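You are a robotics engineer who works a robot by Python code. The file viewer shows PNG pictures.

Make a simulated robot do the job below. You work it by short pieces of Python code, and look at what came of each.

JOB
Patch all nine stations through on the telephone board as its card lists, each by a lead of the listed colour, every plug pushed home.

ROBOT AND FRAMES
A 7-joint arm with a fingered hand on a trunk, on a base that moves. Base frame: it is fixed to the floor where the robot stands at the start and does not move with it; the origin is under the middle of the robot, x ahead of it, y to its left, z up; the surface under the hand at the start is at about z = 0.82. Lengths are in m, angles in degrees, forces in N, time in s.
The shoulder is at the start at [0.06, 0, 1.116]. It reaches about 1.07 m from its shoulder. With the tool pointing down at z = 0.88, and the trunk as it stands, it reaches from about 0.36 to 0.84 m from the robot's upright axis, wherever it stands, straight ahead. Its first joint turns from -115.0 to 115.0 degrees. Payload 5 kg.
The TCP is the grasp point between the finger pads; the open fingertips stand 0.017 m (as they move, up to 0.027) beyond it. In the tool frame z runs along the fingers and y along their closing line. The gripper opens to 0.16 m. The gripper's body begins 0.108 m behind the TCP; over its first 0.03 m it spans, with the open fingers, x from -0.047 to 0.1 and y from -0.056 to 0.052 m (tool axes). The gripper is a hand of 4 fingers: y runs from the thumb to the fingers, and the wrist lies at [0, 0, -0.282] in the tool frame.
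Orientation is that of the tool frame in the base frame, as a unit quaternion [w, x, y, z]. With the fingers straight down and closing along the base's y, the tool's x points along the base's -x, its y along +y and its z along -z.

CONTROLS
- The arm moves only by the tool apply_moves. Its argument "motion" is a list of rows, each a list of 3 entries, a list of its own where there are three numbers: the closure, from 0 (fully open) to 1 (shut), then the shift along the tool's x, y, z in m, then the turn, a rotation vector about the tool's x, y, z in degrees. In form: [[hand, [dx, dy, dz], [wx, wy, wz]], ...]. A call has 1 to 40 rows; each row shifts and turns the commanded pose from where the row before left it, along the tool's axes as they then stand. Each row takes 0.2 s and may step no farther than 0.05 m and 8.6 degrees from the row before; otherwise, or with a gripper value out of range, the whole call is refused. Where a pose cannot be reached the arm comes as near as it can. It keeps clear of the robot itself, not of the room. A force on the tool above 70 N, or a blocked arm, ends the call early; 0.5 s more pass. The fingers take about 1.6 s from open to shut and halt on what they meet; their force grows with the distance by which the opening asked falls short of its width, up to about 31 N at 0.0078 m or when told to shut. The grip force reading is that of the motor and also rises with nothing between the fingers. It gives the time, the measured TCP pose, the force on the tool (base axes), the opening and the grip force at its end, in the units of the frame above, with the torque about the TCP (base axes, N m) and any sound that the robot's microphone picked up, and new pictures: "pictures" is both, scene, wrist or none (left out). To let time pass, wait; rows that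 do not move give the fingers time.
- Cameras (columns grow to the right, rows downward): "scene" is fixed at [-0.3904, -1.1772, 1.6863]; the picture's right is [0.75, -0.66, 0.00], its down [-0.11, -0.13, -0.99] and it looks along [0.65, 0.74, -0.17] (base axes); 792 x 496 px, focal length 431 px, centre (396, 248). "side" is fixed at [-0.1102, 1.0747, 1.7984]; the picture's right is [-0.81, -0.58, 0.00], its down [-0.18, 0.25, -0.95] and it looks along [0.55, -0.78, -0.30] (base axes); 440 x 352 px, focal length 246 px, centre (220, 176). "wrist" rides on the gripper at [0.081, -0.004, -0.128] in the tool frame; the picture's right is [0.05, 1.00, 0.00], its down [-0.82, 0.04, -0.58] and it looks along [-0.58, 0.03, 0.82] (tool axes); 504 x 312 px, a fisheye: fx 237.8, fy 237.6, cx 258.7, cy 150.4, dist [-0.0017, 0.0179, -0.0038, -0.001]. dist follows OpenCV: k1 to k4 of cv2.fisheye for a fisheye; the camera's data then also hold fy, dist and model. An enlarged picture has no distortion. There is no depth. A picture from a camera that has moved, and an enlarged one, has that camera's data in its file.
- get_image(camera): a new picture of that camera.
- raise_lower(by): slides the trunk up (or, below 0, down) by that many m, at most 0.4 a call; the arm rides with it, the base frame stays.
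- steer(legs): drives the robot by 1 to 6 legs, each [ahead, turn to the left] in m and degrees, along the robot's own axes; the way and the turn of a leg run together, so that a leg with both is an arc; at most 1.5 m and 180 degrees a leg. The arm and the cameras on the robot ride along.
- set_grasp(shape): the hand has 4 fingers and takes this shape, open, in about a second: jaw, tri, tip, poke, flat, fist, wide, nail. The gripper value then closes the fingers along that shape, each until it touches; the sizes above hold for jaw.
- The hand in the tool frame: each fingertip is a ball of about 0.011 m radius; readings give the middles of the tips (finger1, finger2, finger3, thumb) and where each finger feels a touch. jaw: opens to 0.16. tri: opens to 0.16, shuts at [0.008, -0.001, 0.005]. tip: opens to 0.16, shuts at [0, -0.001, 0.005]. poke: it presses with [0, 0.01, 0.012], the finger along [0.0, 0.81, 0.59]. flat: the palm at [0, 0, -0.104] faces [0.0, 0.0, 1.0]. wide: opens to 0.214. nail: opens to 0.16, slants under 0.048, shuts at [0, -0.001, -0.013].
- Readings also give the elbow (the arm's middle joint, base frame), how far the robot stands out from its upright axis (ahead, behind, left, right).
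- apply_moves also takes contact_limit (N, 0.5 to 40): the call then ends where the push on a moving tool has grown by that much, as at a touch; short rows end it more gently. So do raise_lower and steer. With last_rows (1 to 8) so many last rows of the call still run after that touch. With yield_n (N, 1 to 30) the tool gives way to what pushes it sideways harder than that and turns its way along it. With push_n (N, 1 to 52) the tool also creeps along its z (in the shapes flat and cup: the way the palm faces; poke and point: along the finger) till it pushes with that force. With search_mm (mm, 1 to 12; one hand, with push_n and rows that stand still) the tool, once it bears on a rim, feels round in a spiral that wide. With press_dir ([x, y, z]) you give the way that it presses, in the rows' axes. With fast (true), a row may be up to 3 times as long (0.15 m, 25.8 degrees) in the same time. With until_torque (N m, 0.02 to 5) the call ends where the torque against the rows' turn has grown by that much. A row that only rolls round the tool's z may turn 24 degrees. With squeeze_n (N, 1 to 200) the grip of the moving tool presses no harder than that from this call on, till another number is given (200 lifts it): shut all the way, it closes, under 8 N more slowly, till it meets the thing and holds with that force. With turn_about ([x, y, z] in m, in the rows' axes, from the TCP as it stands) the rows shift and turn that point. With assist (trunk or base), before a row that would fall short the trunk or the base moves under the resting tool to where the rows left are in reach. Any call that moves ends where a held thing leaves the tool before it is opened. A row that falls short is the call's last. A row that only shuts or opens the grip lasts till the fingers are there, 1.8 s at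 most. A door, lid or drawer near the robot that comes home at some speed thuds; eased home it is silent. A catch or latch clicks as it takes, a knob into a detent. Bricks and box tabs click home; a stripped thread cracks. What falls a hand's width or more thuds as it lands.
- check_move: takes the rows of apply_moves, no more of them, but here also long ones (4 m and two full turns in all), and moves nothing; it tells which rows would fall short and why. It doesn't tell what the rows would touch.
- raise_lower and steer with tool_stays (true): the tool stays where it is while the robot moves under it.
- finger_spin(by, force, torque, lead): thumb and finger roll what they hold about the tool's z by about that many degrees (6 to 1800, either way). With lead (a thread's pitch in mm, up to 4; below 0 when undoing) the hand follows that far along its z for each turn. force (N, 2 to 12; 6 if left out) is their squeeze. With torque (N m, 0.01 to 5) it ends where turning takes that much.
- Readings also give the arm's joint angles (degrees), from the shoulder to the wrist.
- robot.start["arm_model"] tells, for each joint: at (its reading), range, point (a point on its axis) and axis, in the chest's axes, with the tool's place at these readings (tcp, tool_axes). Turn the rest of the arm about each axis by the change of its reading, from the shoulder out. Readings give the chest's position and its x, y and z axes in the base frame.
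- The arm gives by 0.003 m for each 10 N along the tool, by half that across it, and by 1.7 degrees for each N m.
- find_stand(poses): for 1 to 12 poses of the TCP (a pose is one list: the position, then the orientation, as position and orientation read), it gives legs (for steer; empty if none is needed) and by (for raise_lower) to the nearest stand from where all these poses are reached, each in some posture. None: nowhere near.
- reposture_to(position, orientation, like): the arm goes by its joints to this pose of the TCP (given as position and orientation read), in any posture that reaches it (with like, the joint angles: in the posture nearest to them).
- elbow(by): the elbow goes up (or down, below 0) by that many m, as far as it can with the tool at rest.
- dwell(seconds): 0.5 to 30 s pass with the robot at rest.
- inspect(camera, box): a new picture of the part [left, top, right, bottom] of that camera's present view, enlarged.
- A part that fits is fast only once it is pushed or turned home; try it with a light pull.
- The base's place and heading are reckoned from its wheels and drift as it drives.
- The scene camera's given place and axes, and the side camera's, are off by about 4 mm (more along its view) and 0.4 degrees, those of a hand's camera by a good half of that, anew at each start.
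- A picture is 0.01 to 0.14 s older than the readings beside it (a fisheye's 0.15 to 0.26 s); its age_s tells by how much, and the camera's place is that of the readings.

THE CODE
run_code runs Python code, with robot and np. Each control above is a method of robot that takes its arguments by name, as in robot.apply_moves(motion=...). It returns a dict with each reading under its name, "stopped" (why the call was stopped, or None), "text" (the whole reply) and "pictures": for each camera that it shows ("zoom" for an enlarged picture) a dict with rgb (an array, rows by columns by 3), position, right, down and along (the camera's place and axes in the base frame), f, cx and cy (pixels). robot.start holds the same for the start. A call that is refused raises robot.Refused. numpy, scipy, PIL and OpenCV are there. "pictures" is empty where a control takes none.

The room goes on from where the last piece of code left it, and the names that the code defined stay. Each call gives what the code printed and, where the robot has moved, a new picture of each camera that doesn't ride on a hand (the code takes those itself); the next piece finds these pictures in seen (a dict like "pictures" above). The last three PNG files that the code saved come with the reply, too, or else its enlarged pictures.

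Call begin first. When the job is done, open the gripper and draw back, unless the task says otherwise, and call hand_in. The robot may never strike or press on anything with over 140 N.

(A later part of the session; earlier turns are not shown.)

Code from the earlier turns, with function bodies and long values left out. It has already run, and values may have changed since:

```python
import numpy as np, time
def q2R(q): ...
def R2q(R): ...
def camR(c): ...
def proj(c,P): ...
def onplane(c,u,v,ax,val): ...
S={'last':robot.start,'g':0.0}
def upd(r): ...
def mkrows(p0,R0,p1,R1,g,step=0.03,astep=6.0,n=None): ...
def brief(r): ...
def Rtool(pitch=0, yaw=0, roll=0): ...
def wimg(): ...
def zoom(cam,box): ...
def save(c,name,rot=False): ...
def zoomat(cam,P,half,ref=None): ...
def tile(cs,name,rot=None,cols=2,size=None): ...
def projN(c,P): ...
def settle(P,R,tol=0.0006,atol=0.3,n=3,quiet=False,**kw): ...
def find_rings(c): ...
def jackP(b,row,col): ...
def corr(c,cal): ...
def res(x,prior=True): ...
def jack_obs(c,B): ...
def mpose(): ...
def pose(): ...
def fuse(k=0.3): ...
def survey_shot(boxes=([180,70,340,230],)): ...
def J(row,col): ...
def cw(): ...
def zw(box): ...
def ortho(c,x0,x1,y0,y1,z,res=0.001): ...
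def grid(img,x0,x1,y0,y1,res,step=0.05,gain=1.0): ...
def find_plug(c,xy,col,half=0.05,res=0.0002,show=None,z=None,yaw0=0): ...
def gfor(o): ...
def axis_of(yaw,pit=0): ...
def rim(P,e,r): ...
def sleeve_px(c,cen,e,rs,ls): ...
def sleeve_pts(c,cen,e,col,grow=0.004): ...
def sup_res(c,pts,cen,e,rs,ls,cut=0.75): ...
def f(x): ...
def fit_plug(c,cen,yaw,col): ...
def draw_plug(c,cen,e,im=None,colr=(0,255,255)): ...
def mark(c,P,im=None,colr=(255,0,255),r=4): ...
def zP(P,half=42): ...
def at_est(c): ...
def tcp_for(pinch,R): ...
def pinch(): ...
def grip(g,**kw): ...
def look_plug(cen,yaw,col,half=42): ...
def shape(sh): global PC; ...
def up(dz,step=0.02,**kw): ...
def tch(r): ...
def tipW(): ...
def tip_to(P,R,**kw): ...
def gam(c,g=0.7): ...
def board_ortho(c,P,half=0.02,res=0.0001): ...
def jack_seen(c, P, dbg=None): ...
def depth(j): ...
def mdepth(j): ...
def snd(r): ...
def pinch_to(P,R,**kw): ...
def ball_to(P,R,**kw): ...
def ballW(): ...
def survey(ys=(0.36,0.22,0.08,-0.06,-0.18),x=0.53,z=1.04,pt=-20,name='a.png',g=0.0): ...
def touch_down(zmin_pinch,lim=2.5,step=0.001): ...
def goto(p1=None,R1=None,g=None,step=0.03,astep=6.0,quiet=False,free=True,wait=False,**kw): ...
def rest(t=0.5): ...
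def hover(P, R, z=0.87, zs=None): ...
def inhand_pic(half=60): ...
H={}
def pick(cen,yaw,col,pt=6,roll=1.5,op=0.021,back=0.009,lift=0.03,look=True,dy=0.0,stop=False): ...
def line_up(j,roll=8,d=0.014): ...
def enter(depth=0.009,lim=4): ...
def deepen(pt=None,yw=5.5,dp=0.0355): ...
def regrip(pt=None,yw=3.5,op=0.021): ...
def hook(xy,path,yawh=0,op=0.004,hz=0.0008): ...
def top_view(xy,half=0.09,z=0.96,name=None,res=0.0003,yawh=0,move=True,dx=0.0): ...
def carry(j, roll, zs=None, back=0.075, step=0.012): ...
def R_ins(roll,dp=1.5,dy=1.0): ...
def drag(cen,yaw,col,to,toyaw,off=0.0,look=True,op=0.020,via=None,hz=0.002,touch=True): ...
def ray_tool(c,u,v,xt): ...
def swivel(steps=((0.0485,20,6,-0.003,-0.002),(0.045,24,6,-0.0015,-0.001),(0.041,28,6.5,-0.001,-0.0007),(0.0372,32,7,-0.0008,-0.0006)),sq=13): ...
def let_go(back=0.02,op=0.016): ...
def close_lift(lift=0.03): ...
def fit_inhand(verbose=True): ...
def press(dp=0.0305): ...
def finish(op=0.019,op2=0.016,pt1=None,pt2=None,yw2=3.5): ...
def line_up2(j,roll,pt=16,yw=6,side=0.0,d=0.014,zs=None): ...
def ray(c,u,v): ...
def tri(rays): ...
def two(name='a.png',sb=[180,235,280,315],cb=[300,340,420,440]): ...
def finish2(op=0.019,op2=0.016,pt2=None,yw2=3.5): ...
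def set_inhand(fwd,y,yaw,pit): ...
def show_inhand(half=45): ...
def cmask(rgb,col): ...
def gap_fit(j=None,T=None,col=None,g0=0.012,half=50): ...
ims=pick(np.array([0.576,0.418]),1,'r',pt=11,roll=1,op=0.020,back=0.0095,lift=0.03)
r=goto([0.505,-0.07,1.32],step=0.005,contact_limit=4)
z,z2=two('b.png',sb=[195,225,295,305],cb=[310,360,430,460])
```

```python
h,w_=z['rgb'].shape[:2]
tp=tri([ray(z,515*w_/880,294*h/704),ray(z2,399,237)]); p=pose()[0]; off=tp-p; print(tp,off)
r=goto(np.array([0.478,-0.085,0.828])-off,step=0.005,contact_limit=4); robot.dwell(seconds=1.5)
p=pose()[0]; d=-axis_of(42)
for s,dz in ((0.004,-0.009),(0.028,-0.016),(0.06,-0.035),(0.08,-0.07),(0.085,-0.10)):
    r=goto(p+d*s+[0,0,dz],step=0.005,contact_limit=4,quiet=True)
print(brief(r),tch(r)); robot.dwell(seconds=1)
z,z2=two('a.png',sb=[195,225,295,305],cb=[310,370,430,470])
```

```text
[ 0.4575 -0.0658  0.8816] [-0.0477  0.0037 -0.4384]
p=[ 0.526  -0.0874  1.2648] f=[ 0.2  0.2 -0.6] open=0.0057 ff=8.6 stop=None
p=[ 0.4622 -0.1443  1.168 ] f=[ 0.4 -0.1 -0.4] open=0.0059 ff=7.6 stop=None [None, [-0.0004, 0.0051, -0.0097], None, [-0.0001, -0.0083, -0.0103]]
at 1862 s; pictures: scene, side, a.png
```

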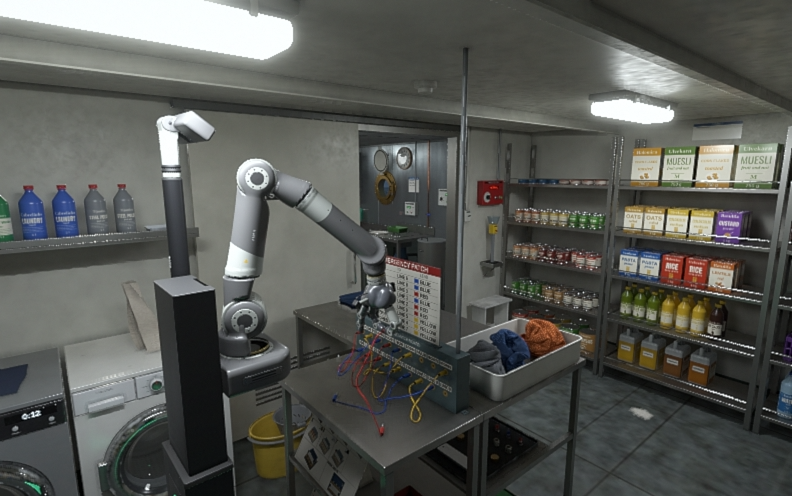

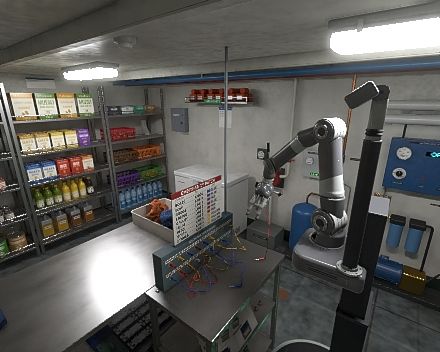

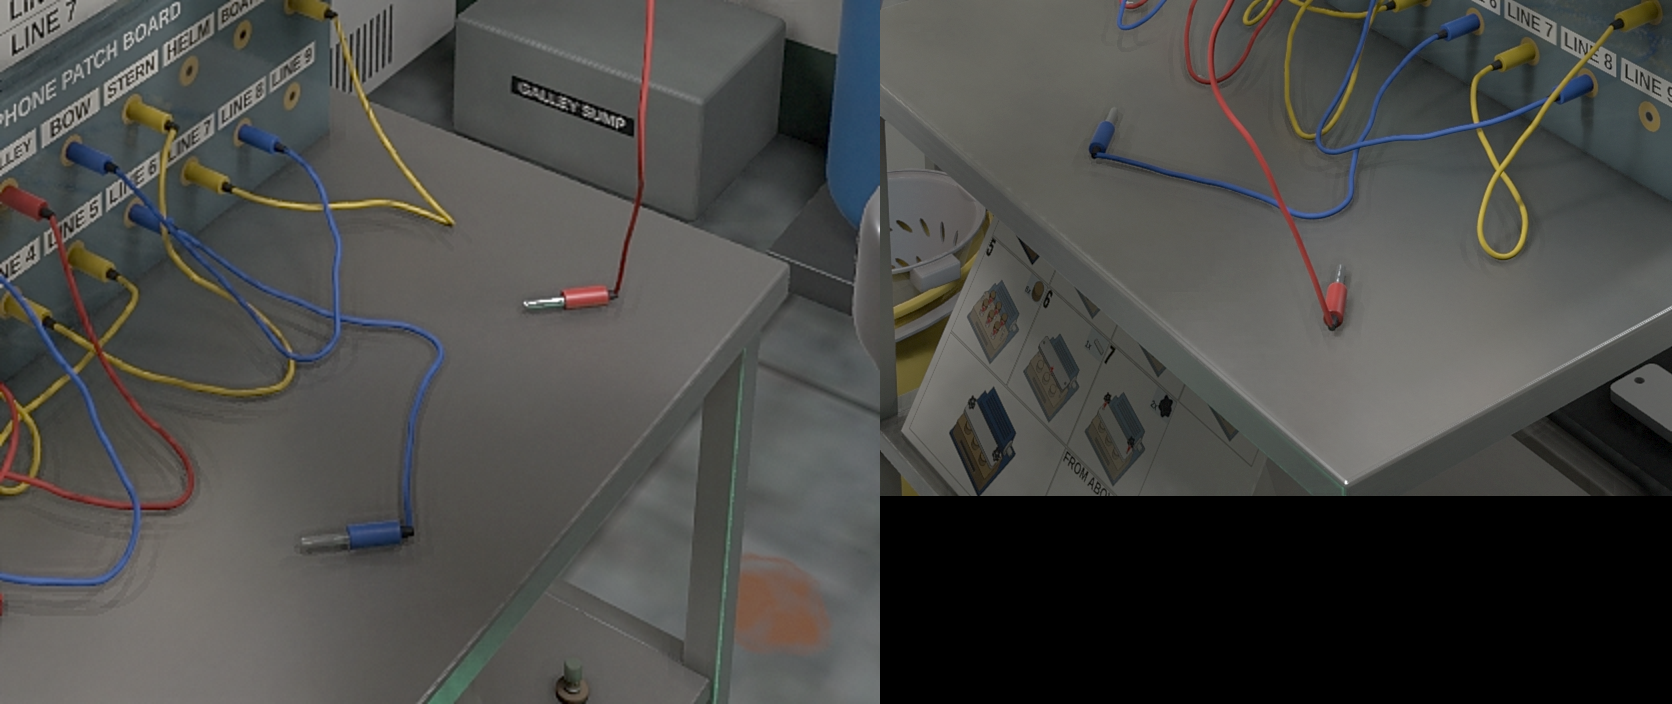

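```python
r=goto([0.49,-0.26,1.12],step=0.005,contact_limit=4,quiet=True)
z,z2=two('a.png',sb=[200,215,300,295],cb=[320,370,440,470])
r=goto([0.53,-0.29,1.03],step=0.005,contact_limit=4); rest()
z,z2=two('b.png',sb=[200,215,300,295],cb=[320,370,440,470])
```

```text
p=[ 0.5295 -0.2913  1.0296] f=[ 0.5 -0.4 -0.6] open=0.0058 ff=8.4 stop=None
at 1873 s; pictures: scene, side, a.png, b.png
```

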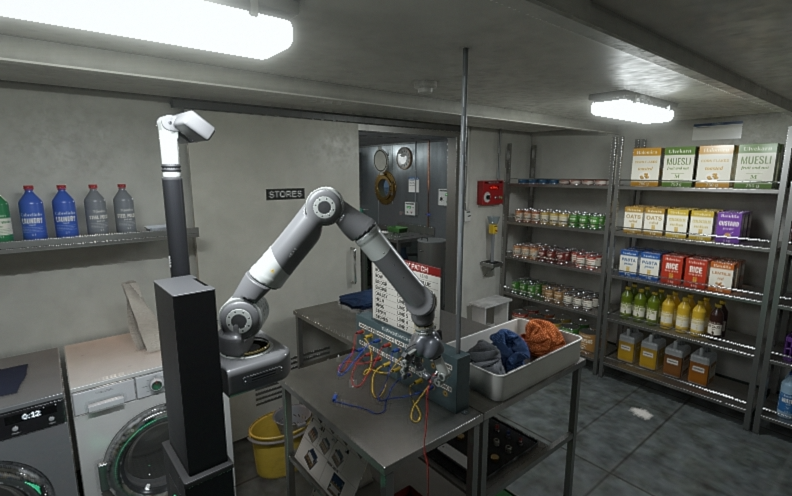

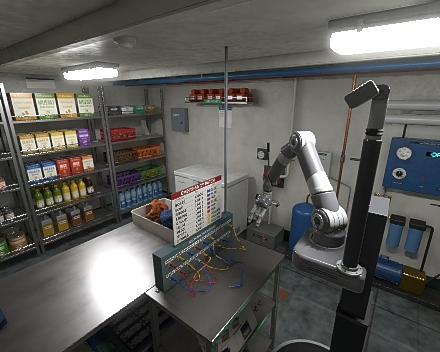

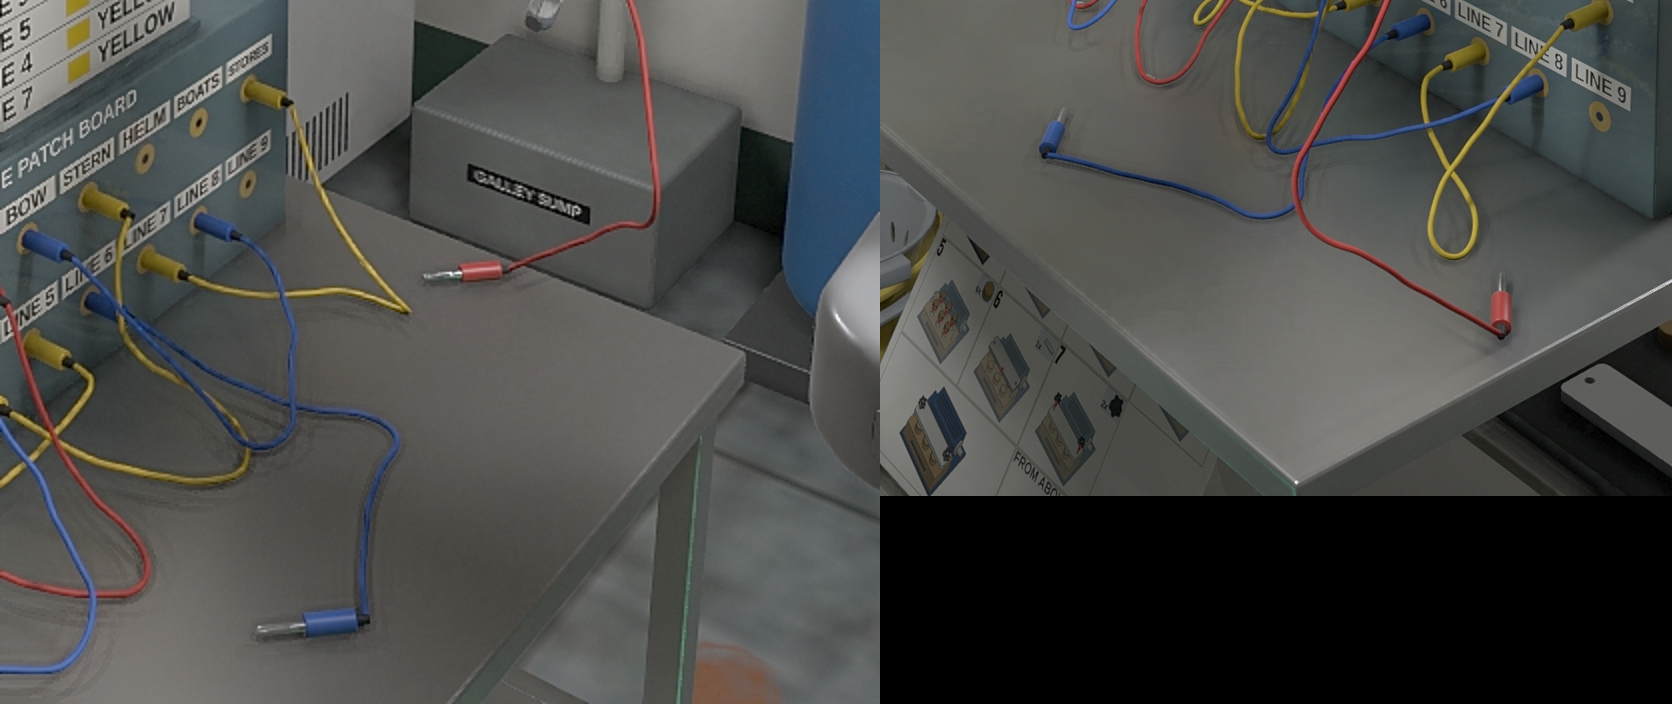

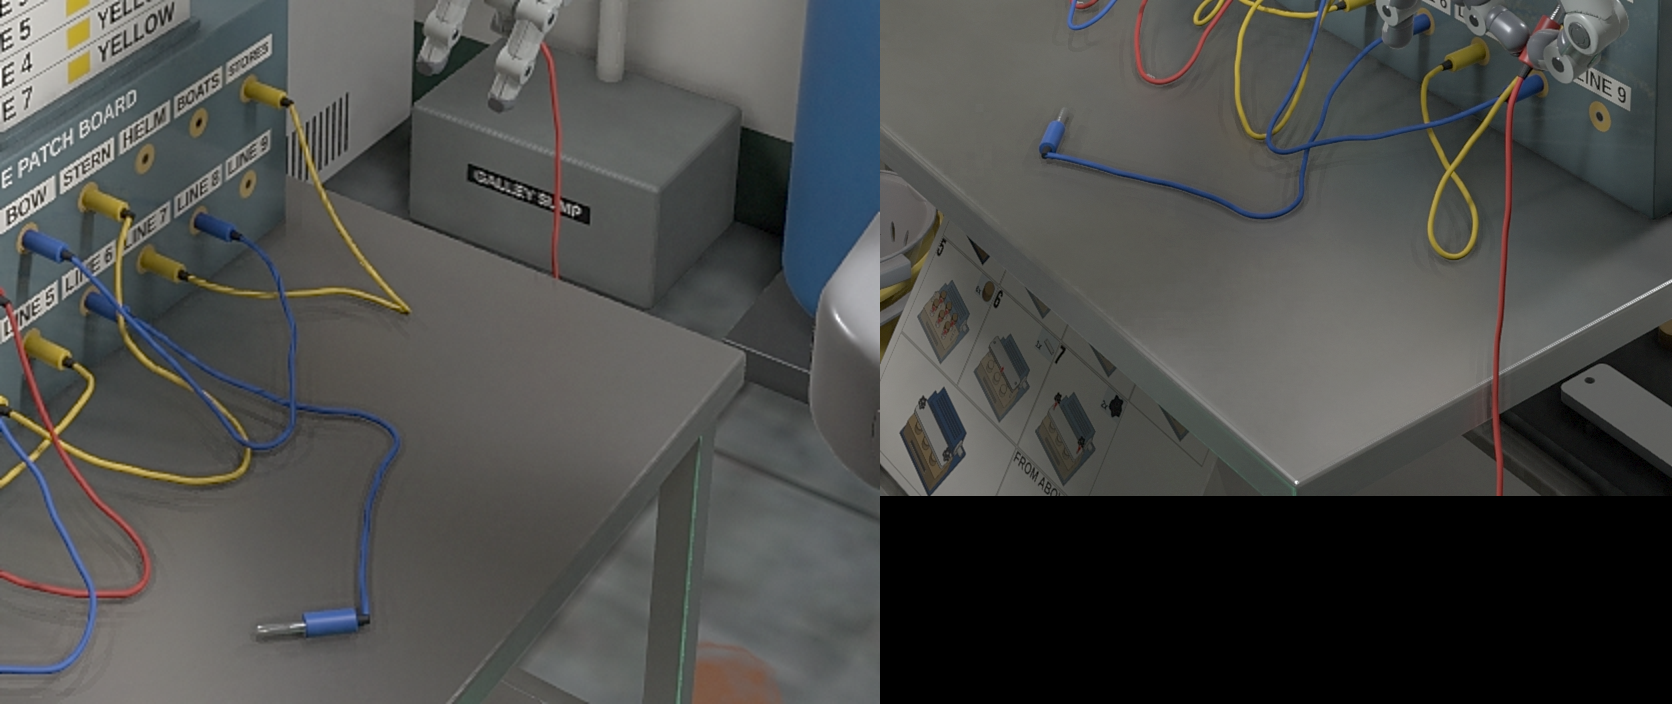

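```python
r=rest(); print(brief(r),tch(r),r['fingertips'],S['sounds'][-2:])
p,R=pose()
a=gam(zP(pinch(),70)); 
z2=robot.inspect(camera='scene',box=[410,350,470,400])['pictures']['zoom']
z3=robot.inspect(camera='scene',box=[370,420,490,496])['pictures']['zoom']
tile([a,cw(),gam(z2),gam(z3)],'a.png',cols=2,size=500)
```

```text
p=[ 0.5295 -0.291   1.0299] f=[-0.7 -0.8 -0.6] open=0.0058 ff=8.4 stop=None [None, [-0.0008, 0.0047, -0.0024], None, [-0.0003, -0.0082, -0.0037]] [[0.0296, 0.0954, 0.0058], [0.0002, 0.012, -0.012], [-0.0301, 0.0931, 0.0045], [0.0004, -0.0164, -0.014]] [(1662.0, ['heard: snap']), (1731.1, ['heard: snap'])]
at 1876 s; pictures: scene, side, a.png
```

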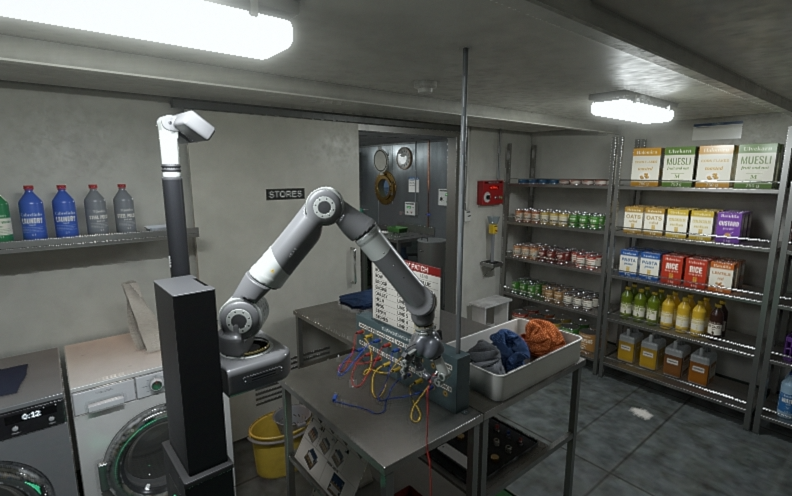

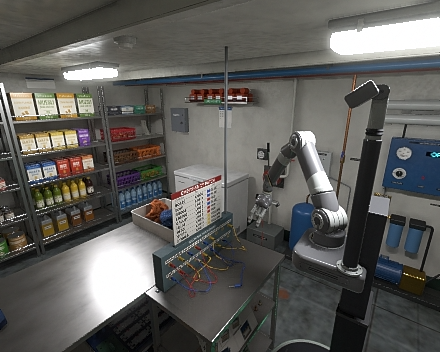

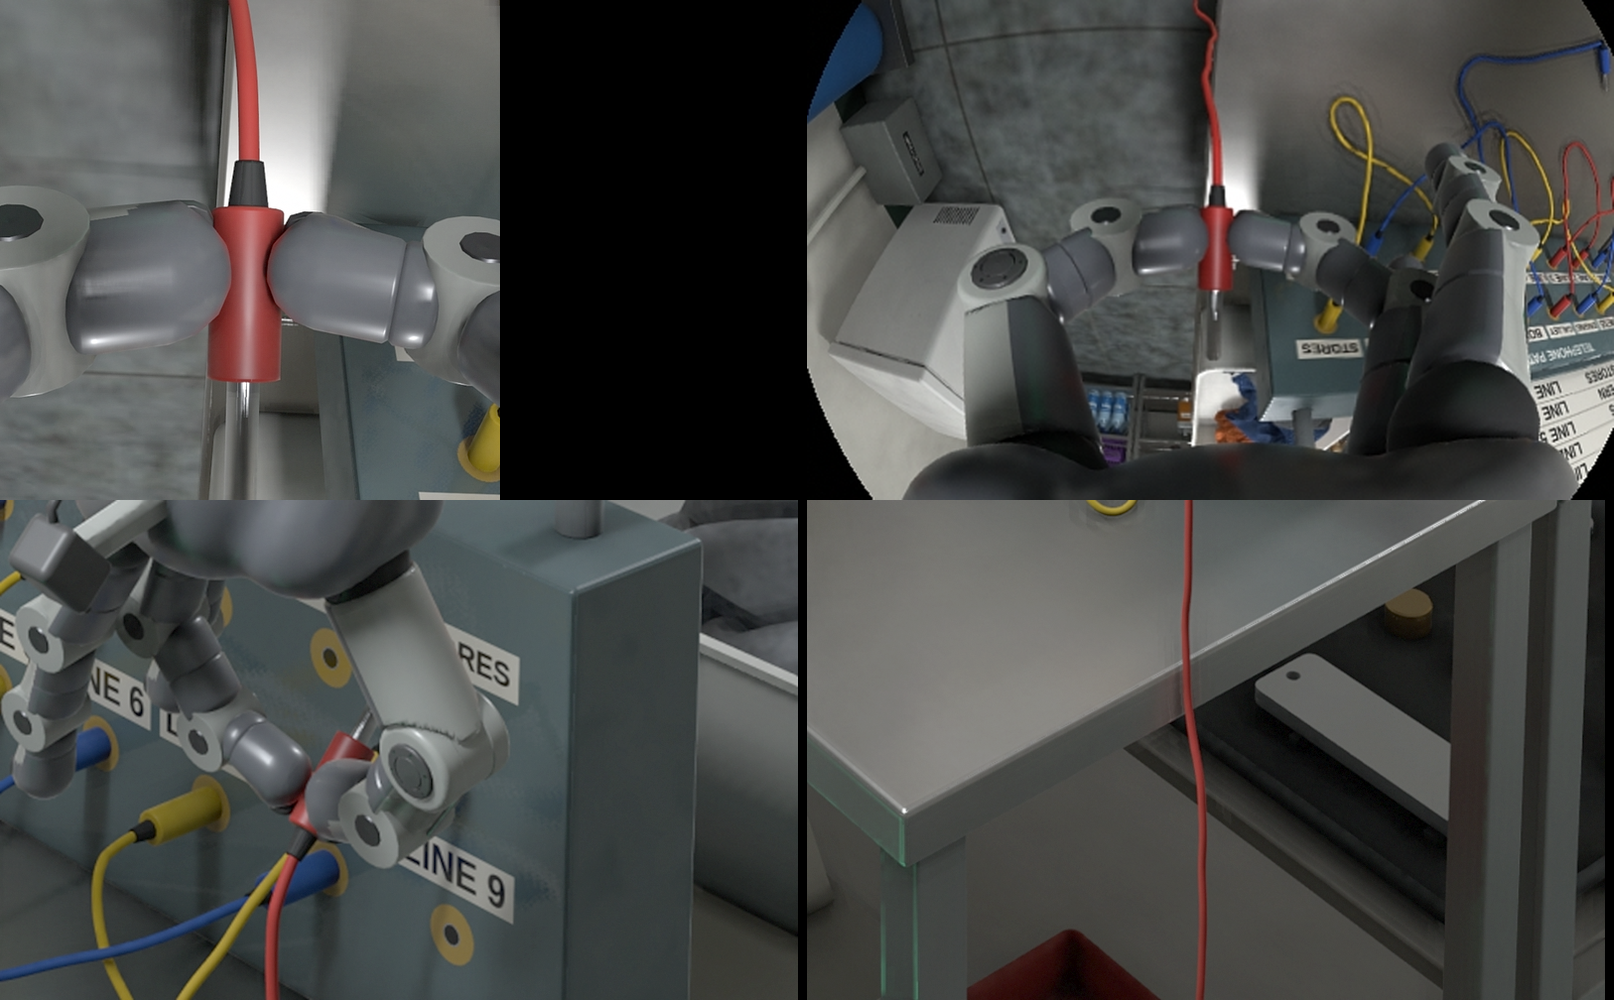

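```python
r=goto(pose()[0]+[0,-0.035,0.005],step=0.004,contact_limit=4,quiet=True); robot.dwell(seconds=1)
r=goto([0.525,-0.33,1.32],step=0.005,contact_limit=3); robot.dwell(seconds=1.5); print(tch(r))
z2=robot.inspect(camera='scene',box=[340,250,520,460])['pictures']['zoom']
tile([gam(z2),cw()],'a.png',cols=2,size=500)
```

```text
p=[ 0.5223 -0.333   1.3167] f=[-0.7 -0.7 -0.1] open=0.0051 ff=8.5 stop=None
[None, [-0.0001, 0.0053, -0.0018], None, [-0.0013, -0.0081, -0.0028]]
at 1895 s; pictures: scene, side, a.png
```

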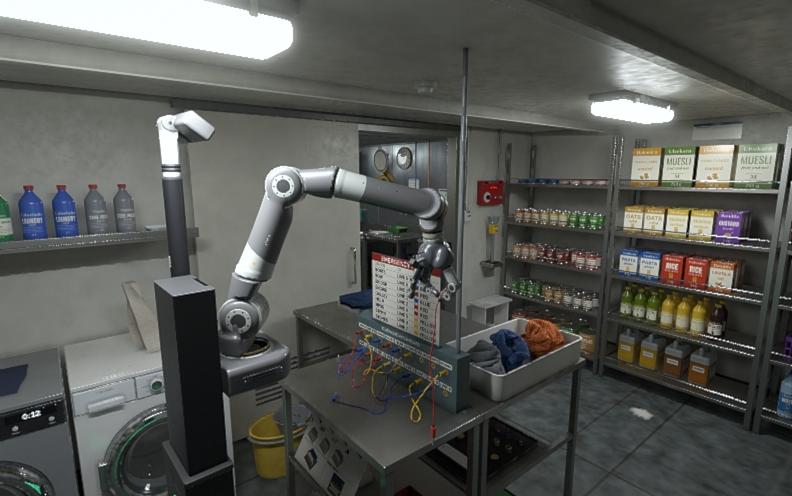

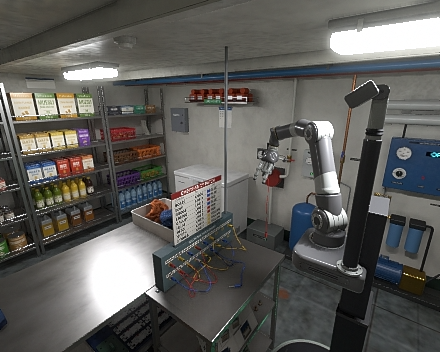

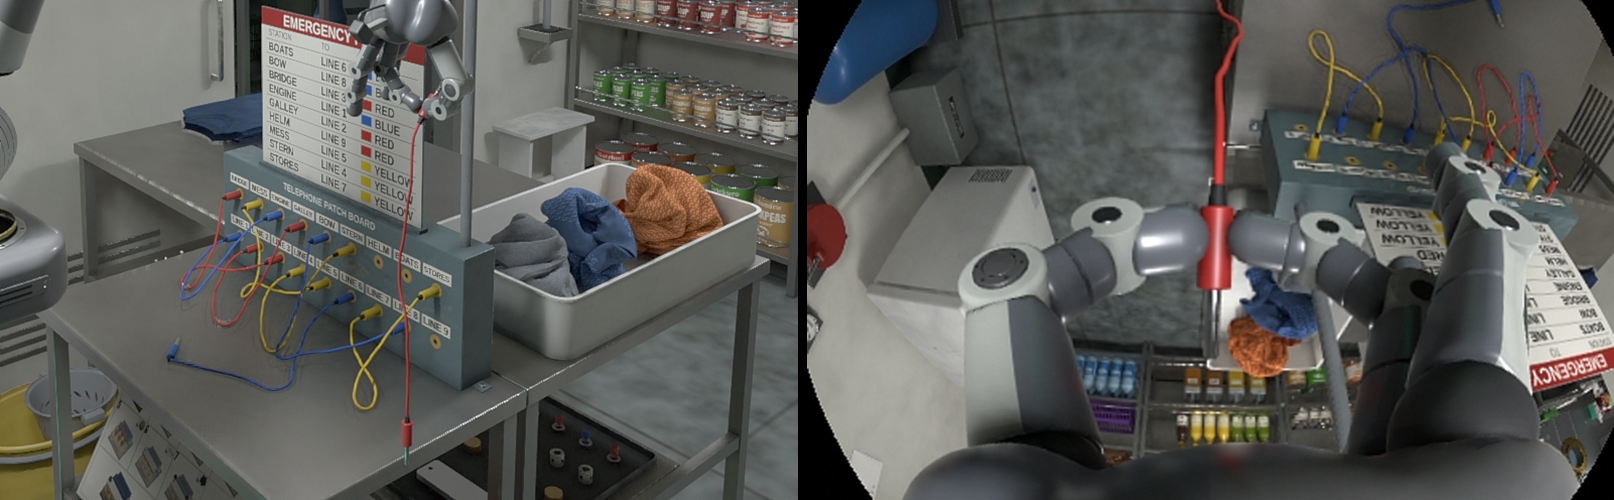

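```python
r=goto([0.515,-0.10,1.32],step=0.005,contact_limit=3); robot.dwell(seconds=3)
z,z2=two('a.png',sb=[195,225,295,305],cb=[320,370,440,470])
```

```text
p=[ 0.5137 -0.0966  1.3187] f=[-0.3  0.3  0. ] open=0.0046 ff=8.4 stop=None
at 1908 s; pictures: scene, side, a.png
```

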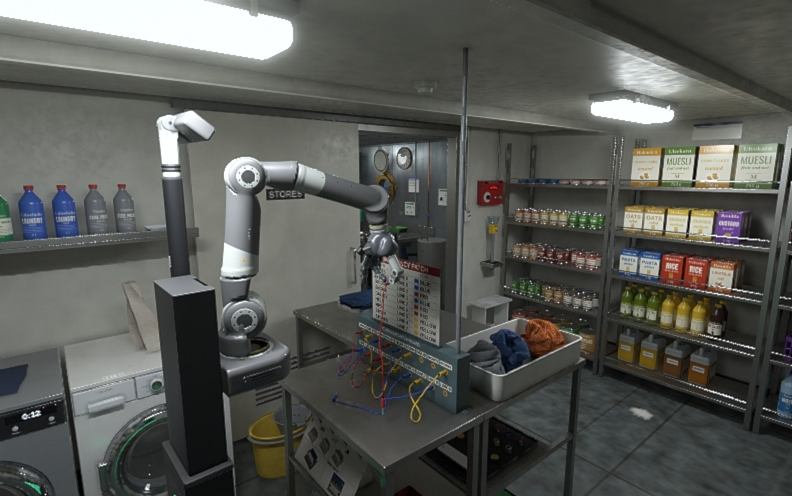

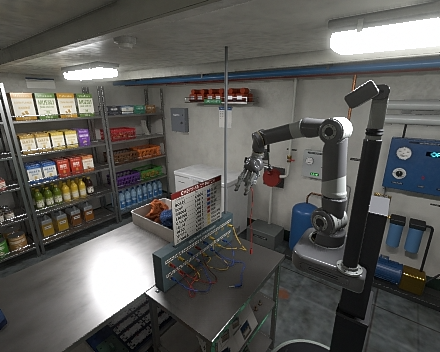

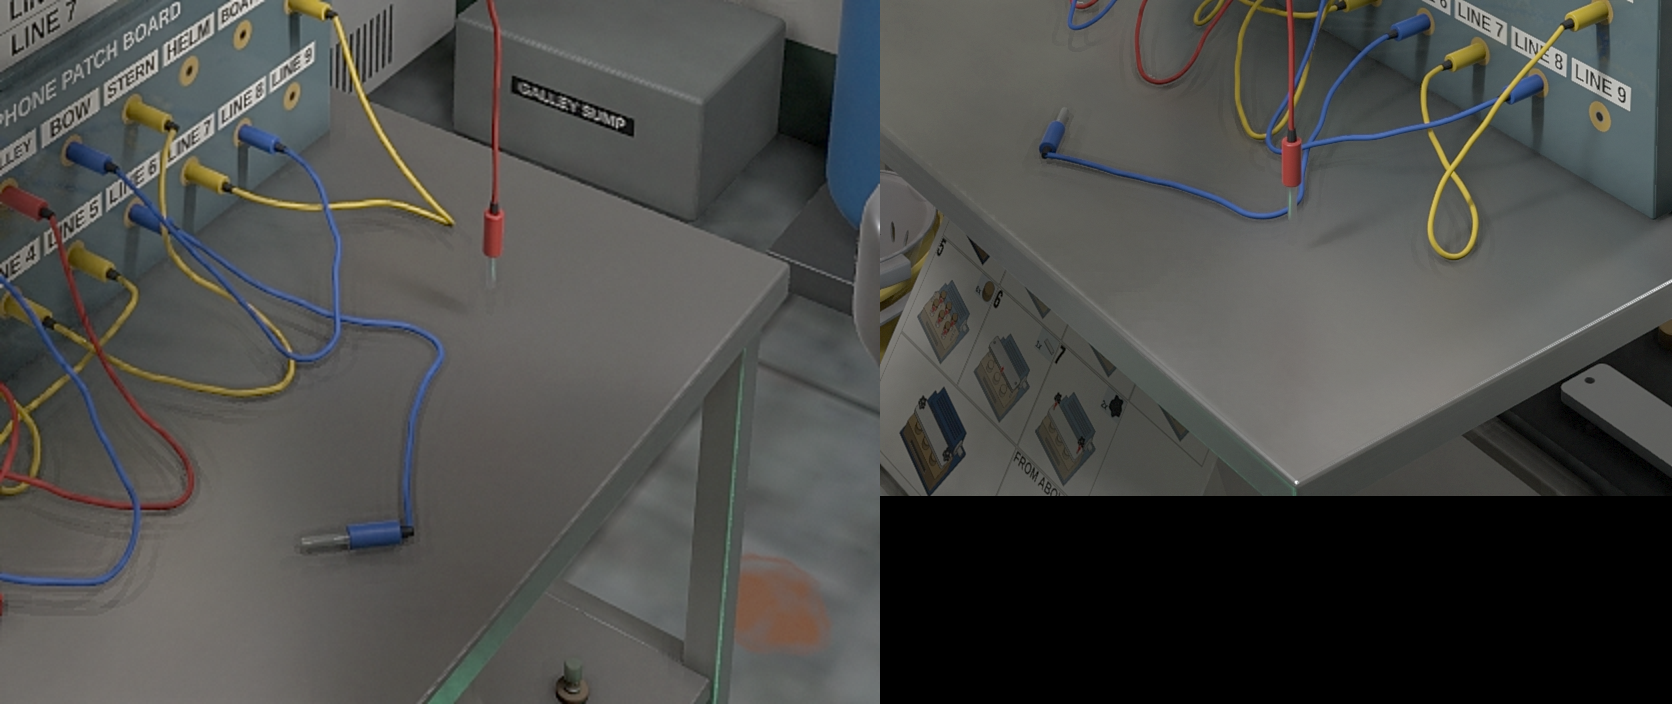

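```python
h,w_=z['rgb'].shape[:2]
tp=tri([ray(z,490*w_/880,290*h/704),ray(z2,411,220)]); p=pose()[0]; off=tp-p; print(tp,off)
r=goto(np.array([0.50,-0.095,0.828])-off,step=0.005,contact_limit=4); robot.dwell(seconds=1.5)
p=pose()[0]; d=-axis_of(0)
for s,dz in ((0.004,-0.009),(0.028,-0.016),(0.06,-0.035),(0.075,-0.07),(0.075,-0.10)):
    r=goto(p+d*s+[0,0,dz],step=0.005,contact_limit=4,quiet=True)
print(brief(r),tch(r)); robot.dwell(seconds=1)
z,z2=two('a.png',sb=[200,225,300,305],cb=[320,380,440,480])
```

```text
[ 0.4909 -0.0928  0.8552] [-0.0237  0.0062 -0.4644]
p=[ 0.5221 -0.0983  1.2925] f=[ 0.3  0.4 -0.2] open=0.0045 ff=7.7 stop=None
p=[ 0.4484 -0.0998  1.1932] f=[-0.2 -0.2  0. ] open=0.0045 ff=8.5 stop=None [None, [-0.0008, 0.0051, -0.0017], None, [-0.0016, -0.0078, -0.0024]]
at 1922 s; pictures: scene, side, a.png
```

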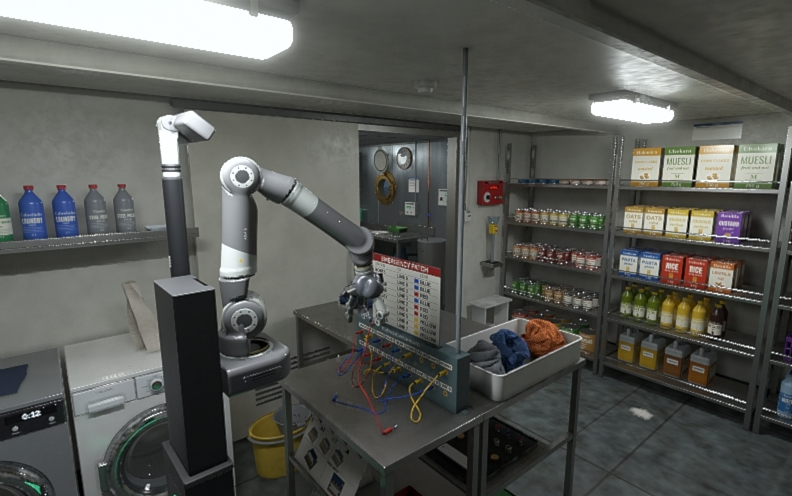

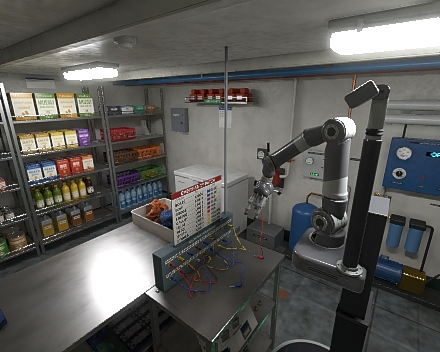

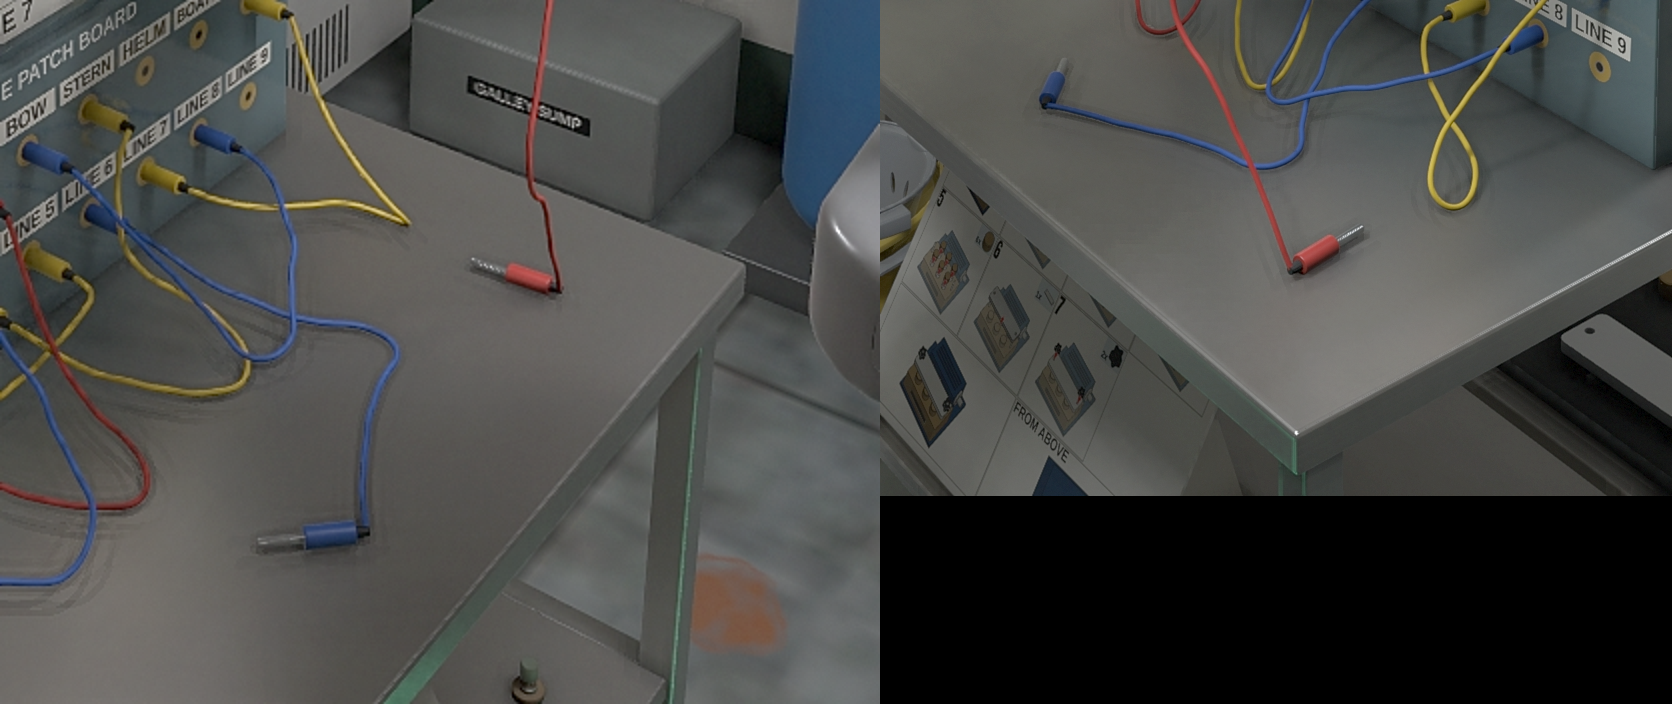

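```python
r=upd(robot.raise_lower(by=-0.14,tool_stays=True)); print(brief(r),r['chest position'],r['joint angles']); S['p'],S['R']=mpose()
p,R=pose()
def chk(p1,R1):
    p0,R0=pose(); rows=mkrows(p0,R0,np.array(p1,float),R1,S['g'],0.05,8); t=robot.check_move(motion=rows)['text']; print(t[:300]); return t
chk([0.35,-0.11,1.16],Rtool(-20,0,0)); chk([0.31,-0.11,1.05],Rtool(-25,0,0))
```

```text
p=[ 0.4488 -0.1002  1.1943] f=[-0.2 -0.3 -0.2] open=0.0046 ff=8.0 stop=None [0.0013, 0.0, 1.1455] [23.3, -11.7, 5.1, 116.4, -15.8, 76.9, -131.5]
every row is in reach
fingertips at the last pose, as now bent (base frame): [[0.32, -0.015, 1.164], [0.354, -0.098, 1.17], [0.376, -0.016, 1.144], [0.354, -0.127, 1.171]]
every row is in reach
fingertips at the last pose, as now bent (base frame): [[0.281, -0.015, 1.057], [0.315, -0.098, 1.059], [0.335, -0.016, 1.031], [0.315, -0.127, 1.06]]
at 1925 s; pictures: scene, side
```

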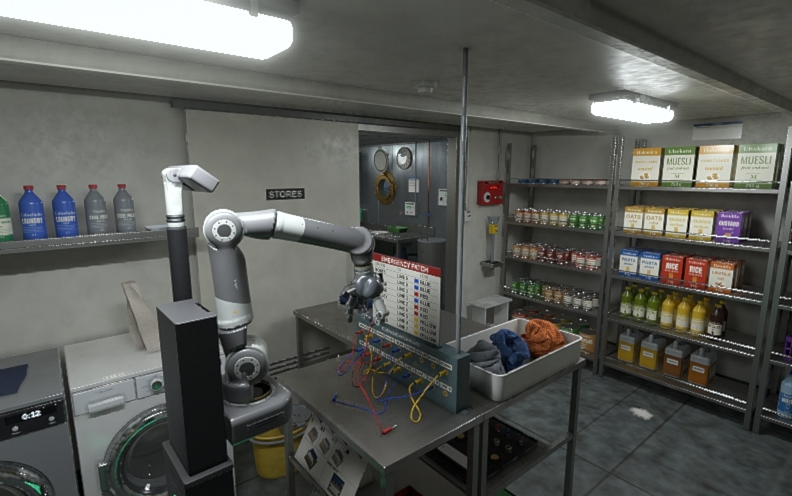

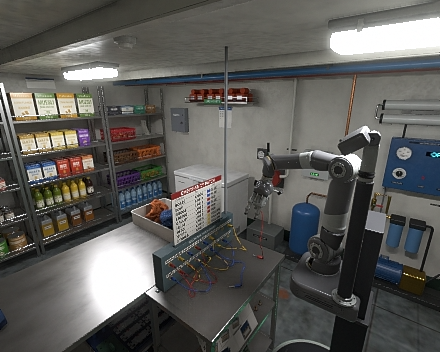

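```python
r=goto([0.37,-0.085,1.175],Rtool(-5,0,0),step=0.005,astep=1.5,contact_limit=4,quiet=True)
r=goto([0.32,-0.08,1.13],Rtool(-20,0,0),step=0.005,astep=1.5,contact_limit=4); rest()
z,z2=two('a.png',sb=[195,205,315,301],cb=[300,340,460,470])
```

```text
p=[ 0.3184 -0.0781  1.1299] f=[ 0.2  0.2 -0.5] open=0.0049 ff=8.0 stop=None
at 1932 s; pictures: scene, side, a.png
```

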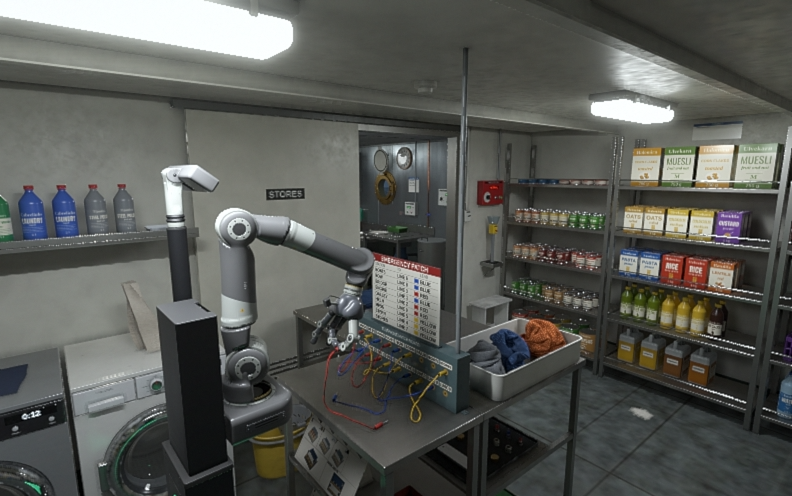

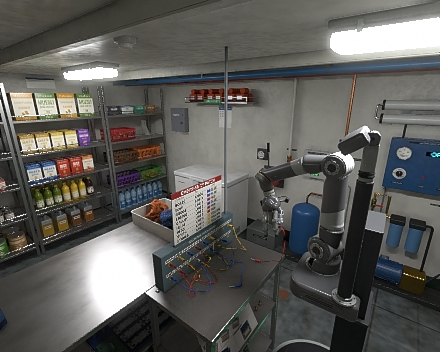

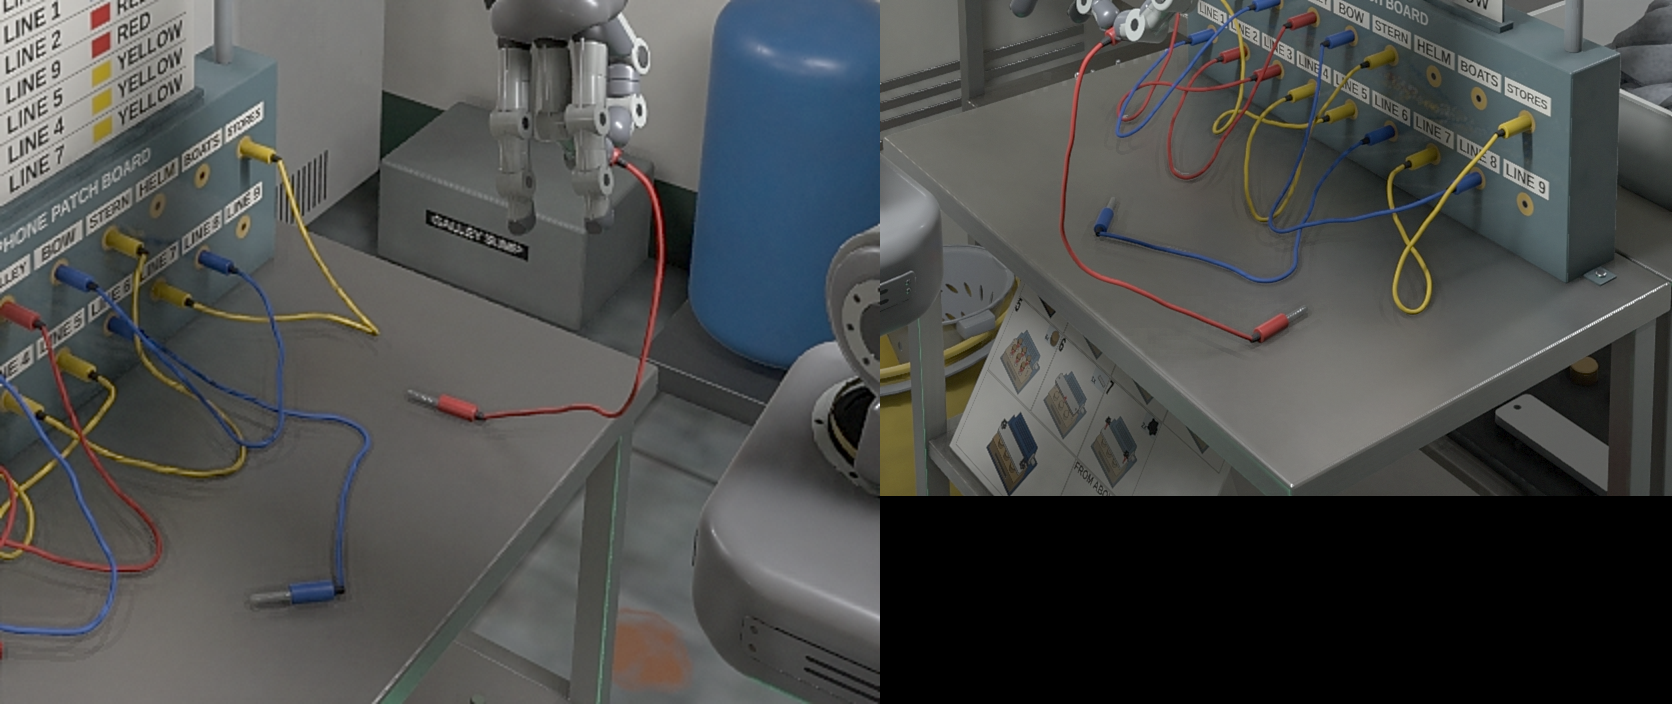

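```python
r=goto([0.32,-0.085,1.03],step=0.005,contact_limit=4,quiet=True); rest()
z,z2=two('a.png',sb=[195,215,315,311],cb=[300,360,460,490])
```

```text
at 1938 s; pictures: scene, side, a.png
```

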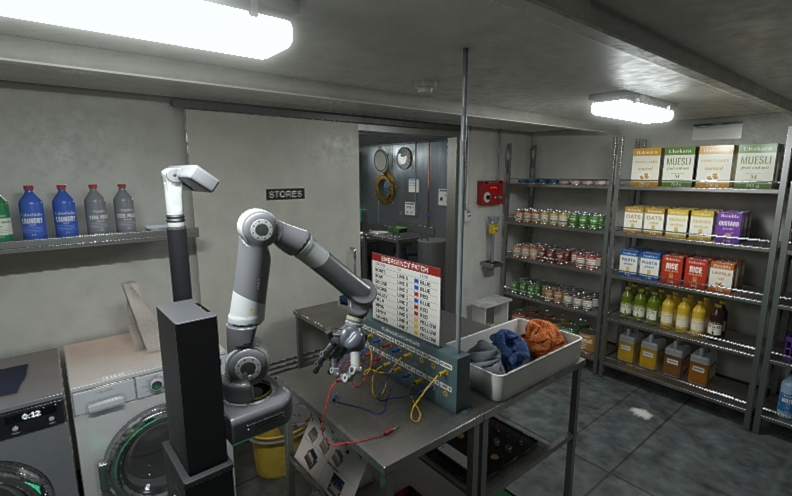

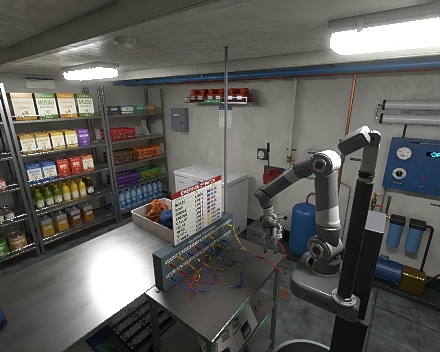

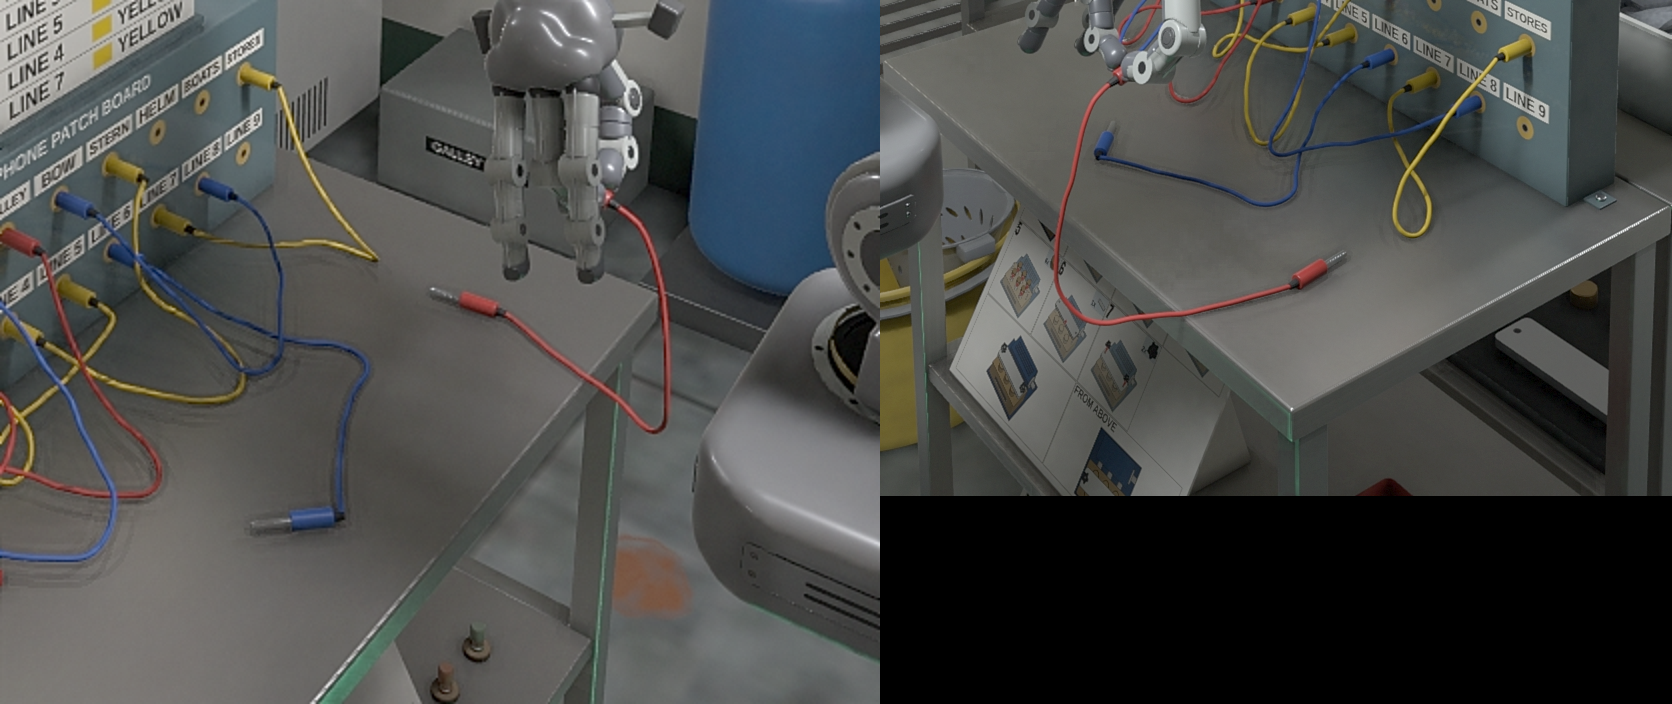

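```python
def red_xy(box=[330,385,450,470]):
    c=robot.inspect(camera='scene',box=box)['pictures']['zoom']; return c
ims=[]
for q,yw in (([0.345,-0.055,0.97],8),([0.375,-0.03,0.91],18)):
    r=goto(q,Rtool(-20,yw,0),step=0.005,astep=1.5,contact_limit=4,quiet=True); rest(); ims.append(gam(red_xy([300,360,460,490])))
    break
z,z2=two('a.png',sb=[195,215,315,311],cb=[300,360,460,490])
```

```text
at 1942 s; pictures: scene, side, a.png
```

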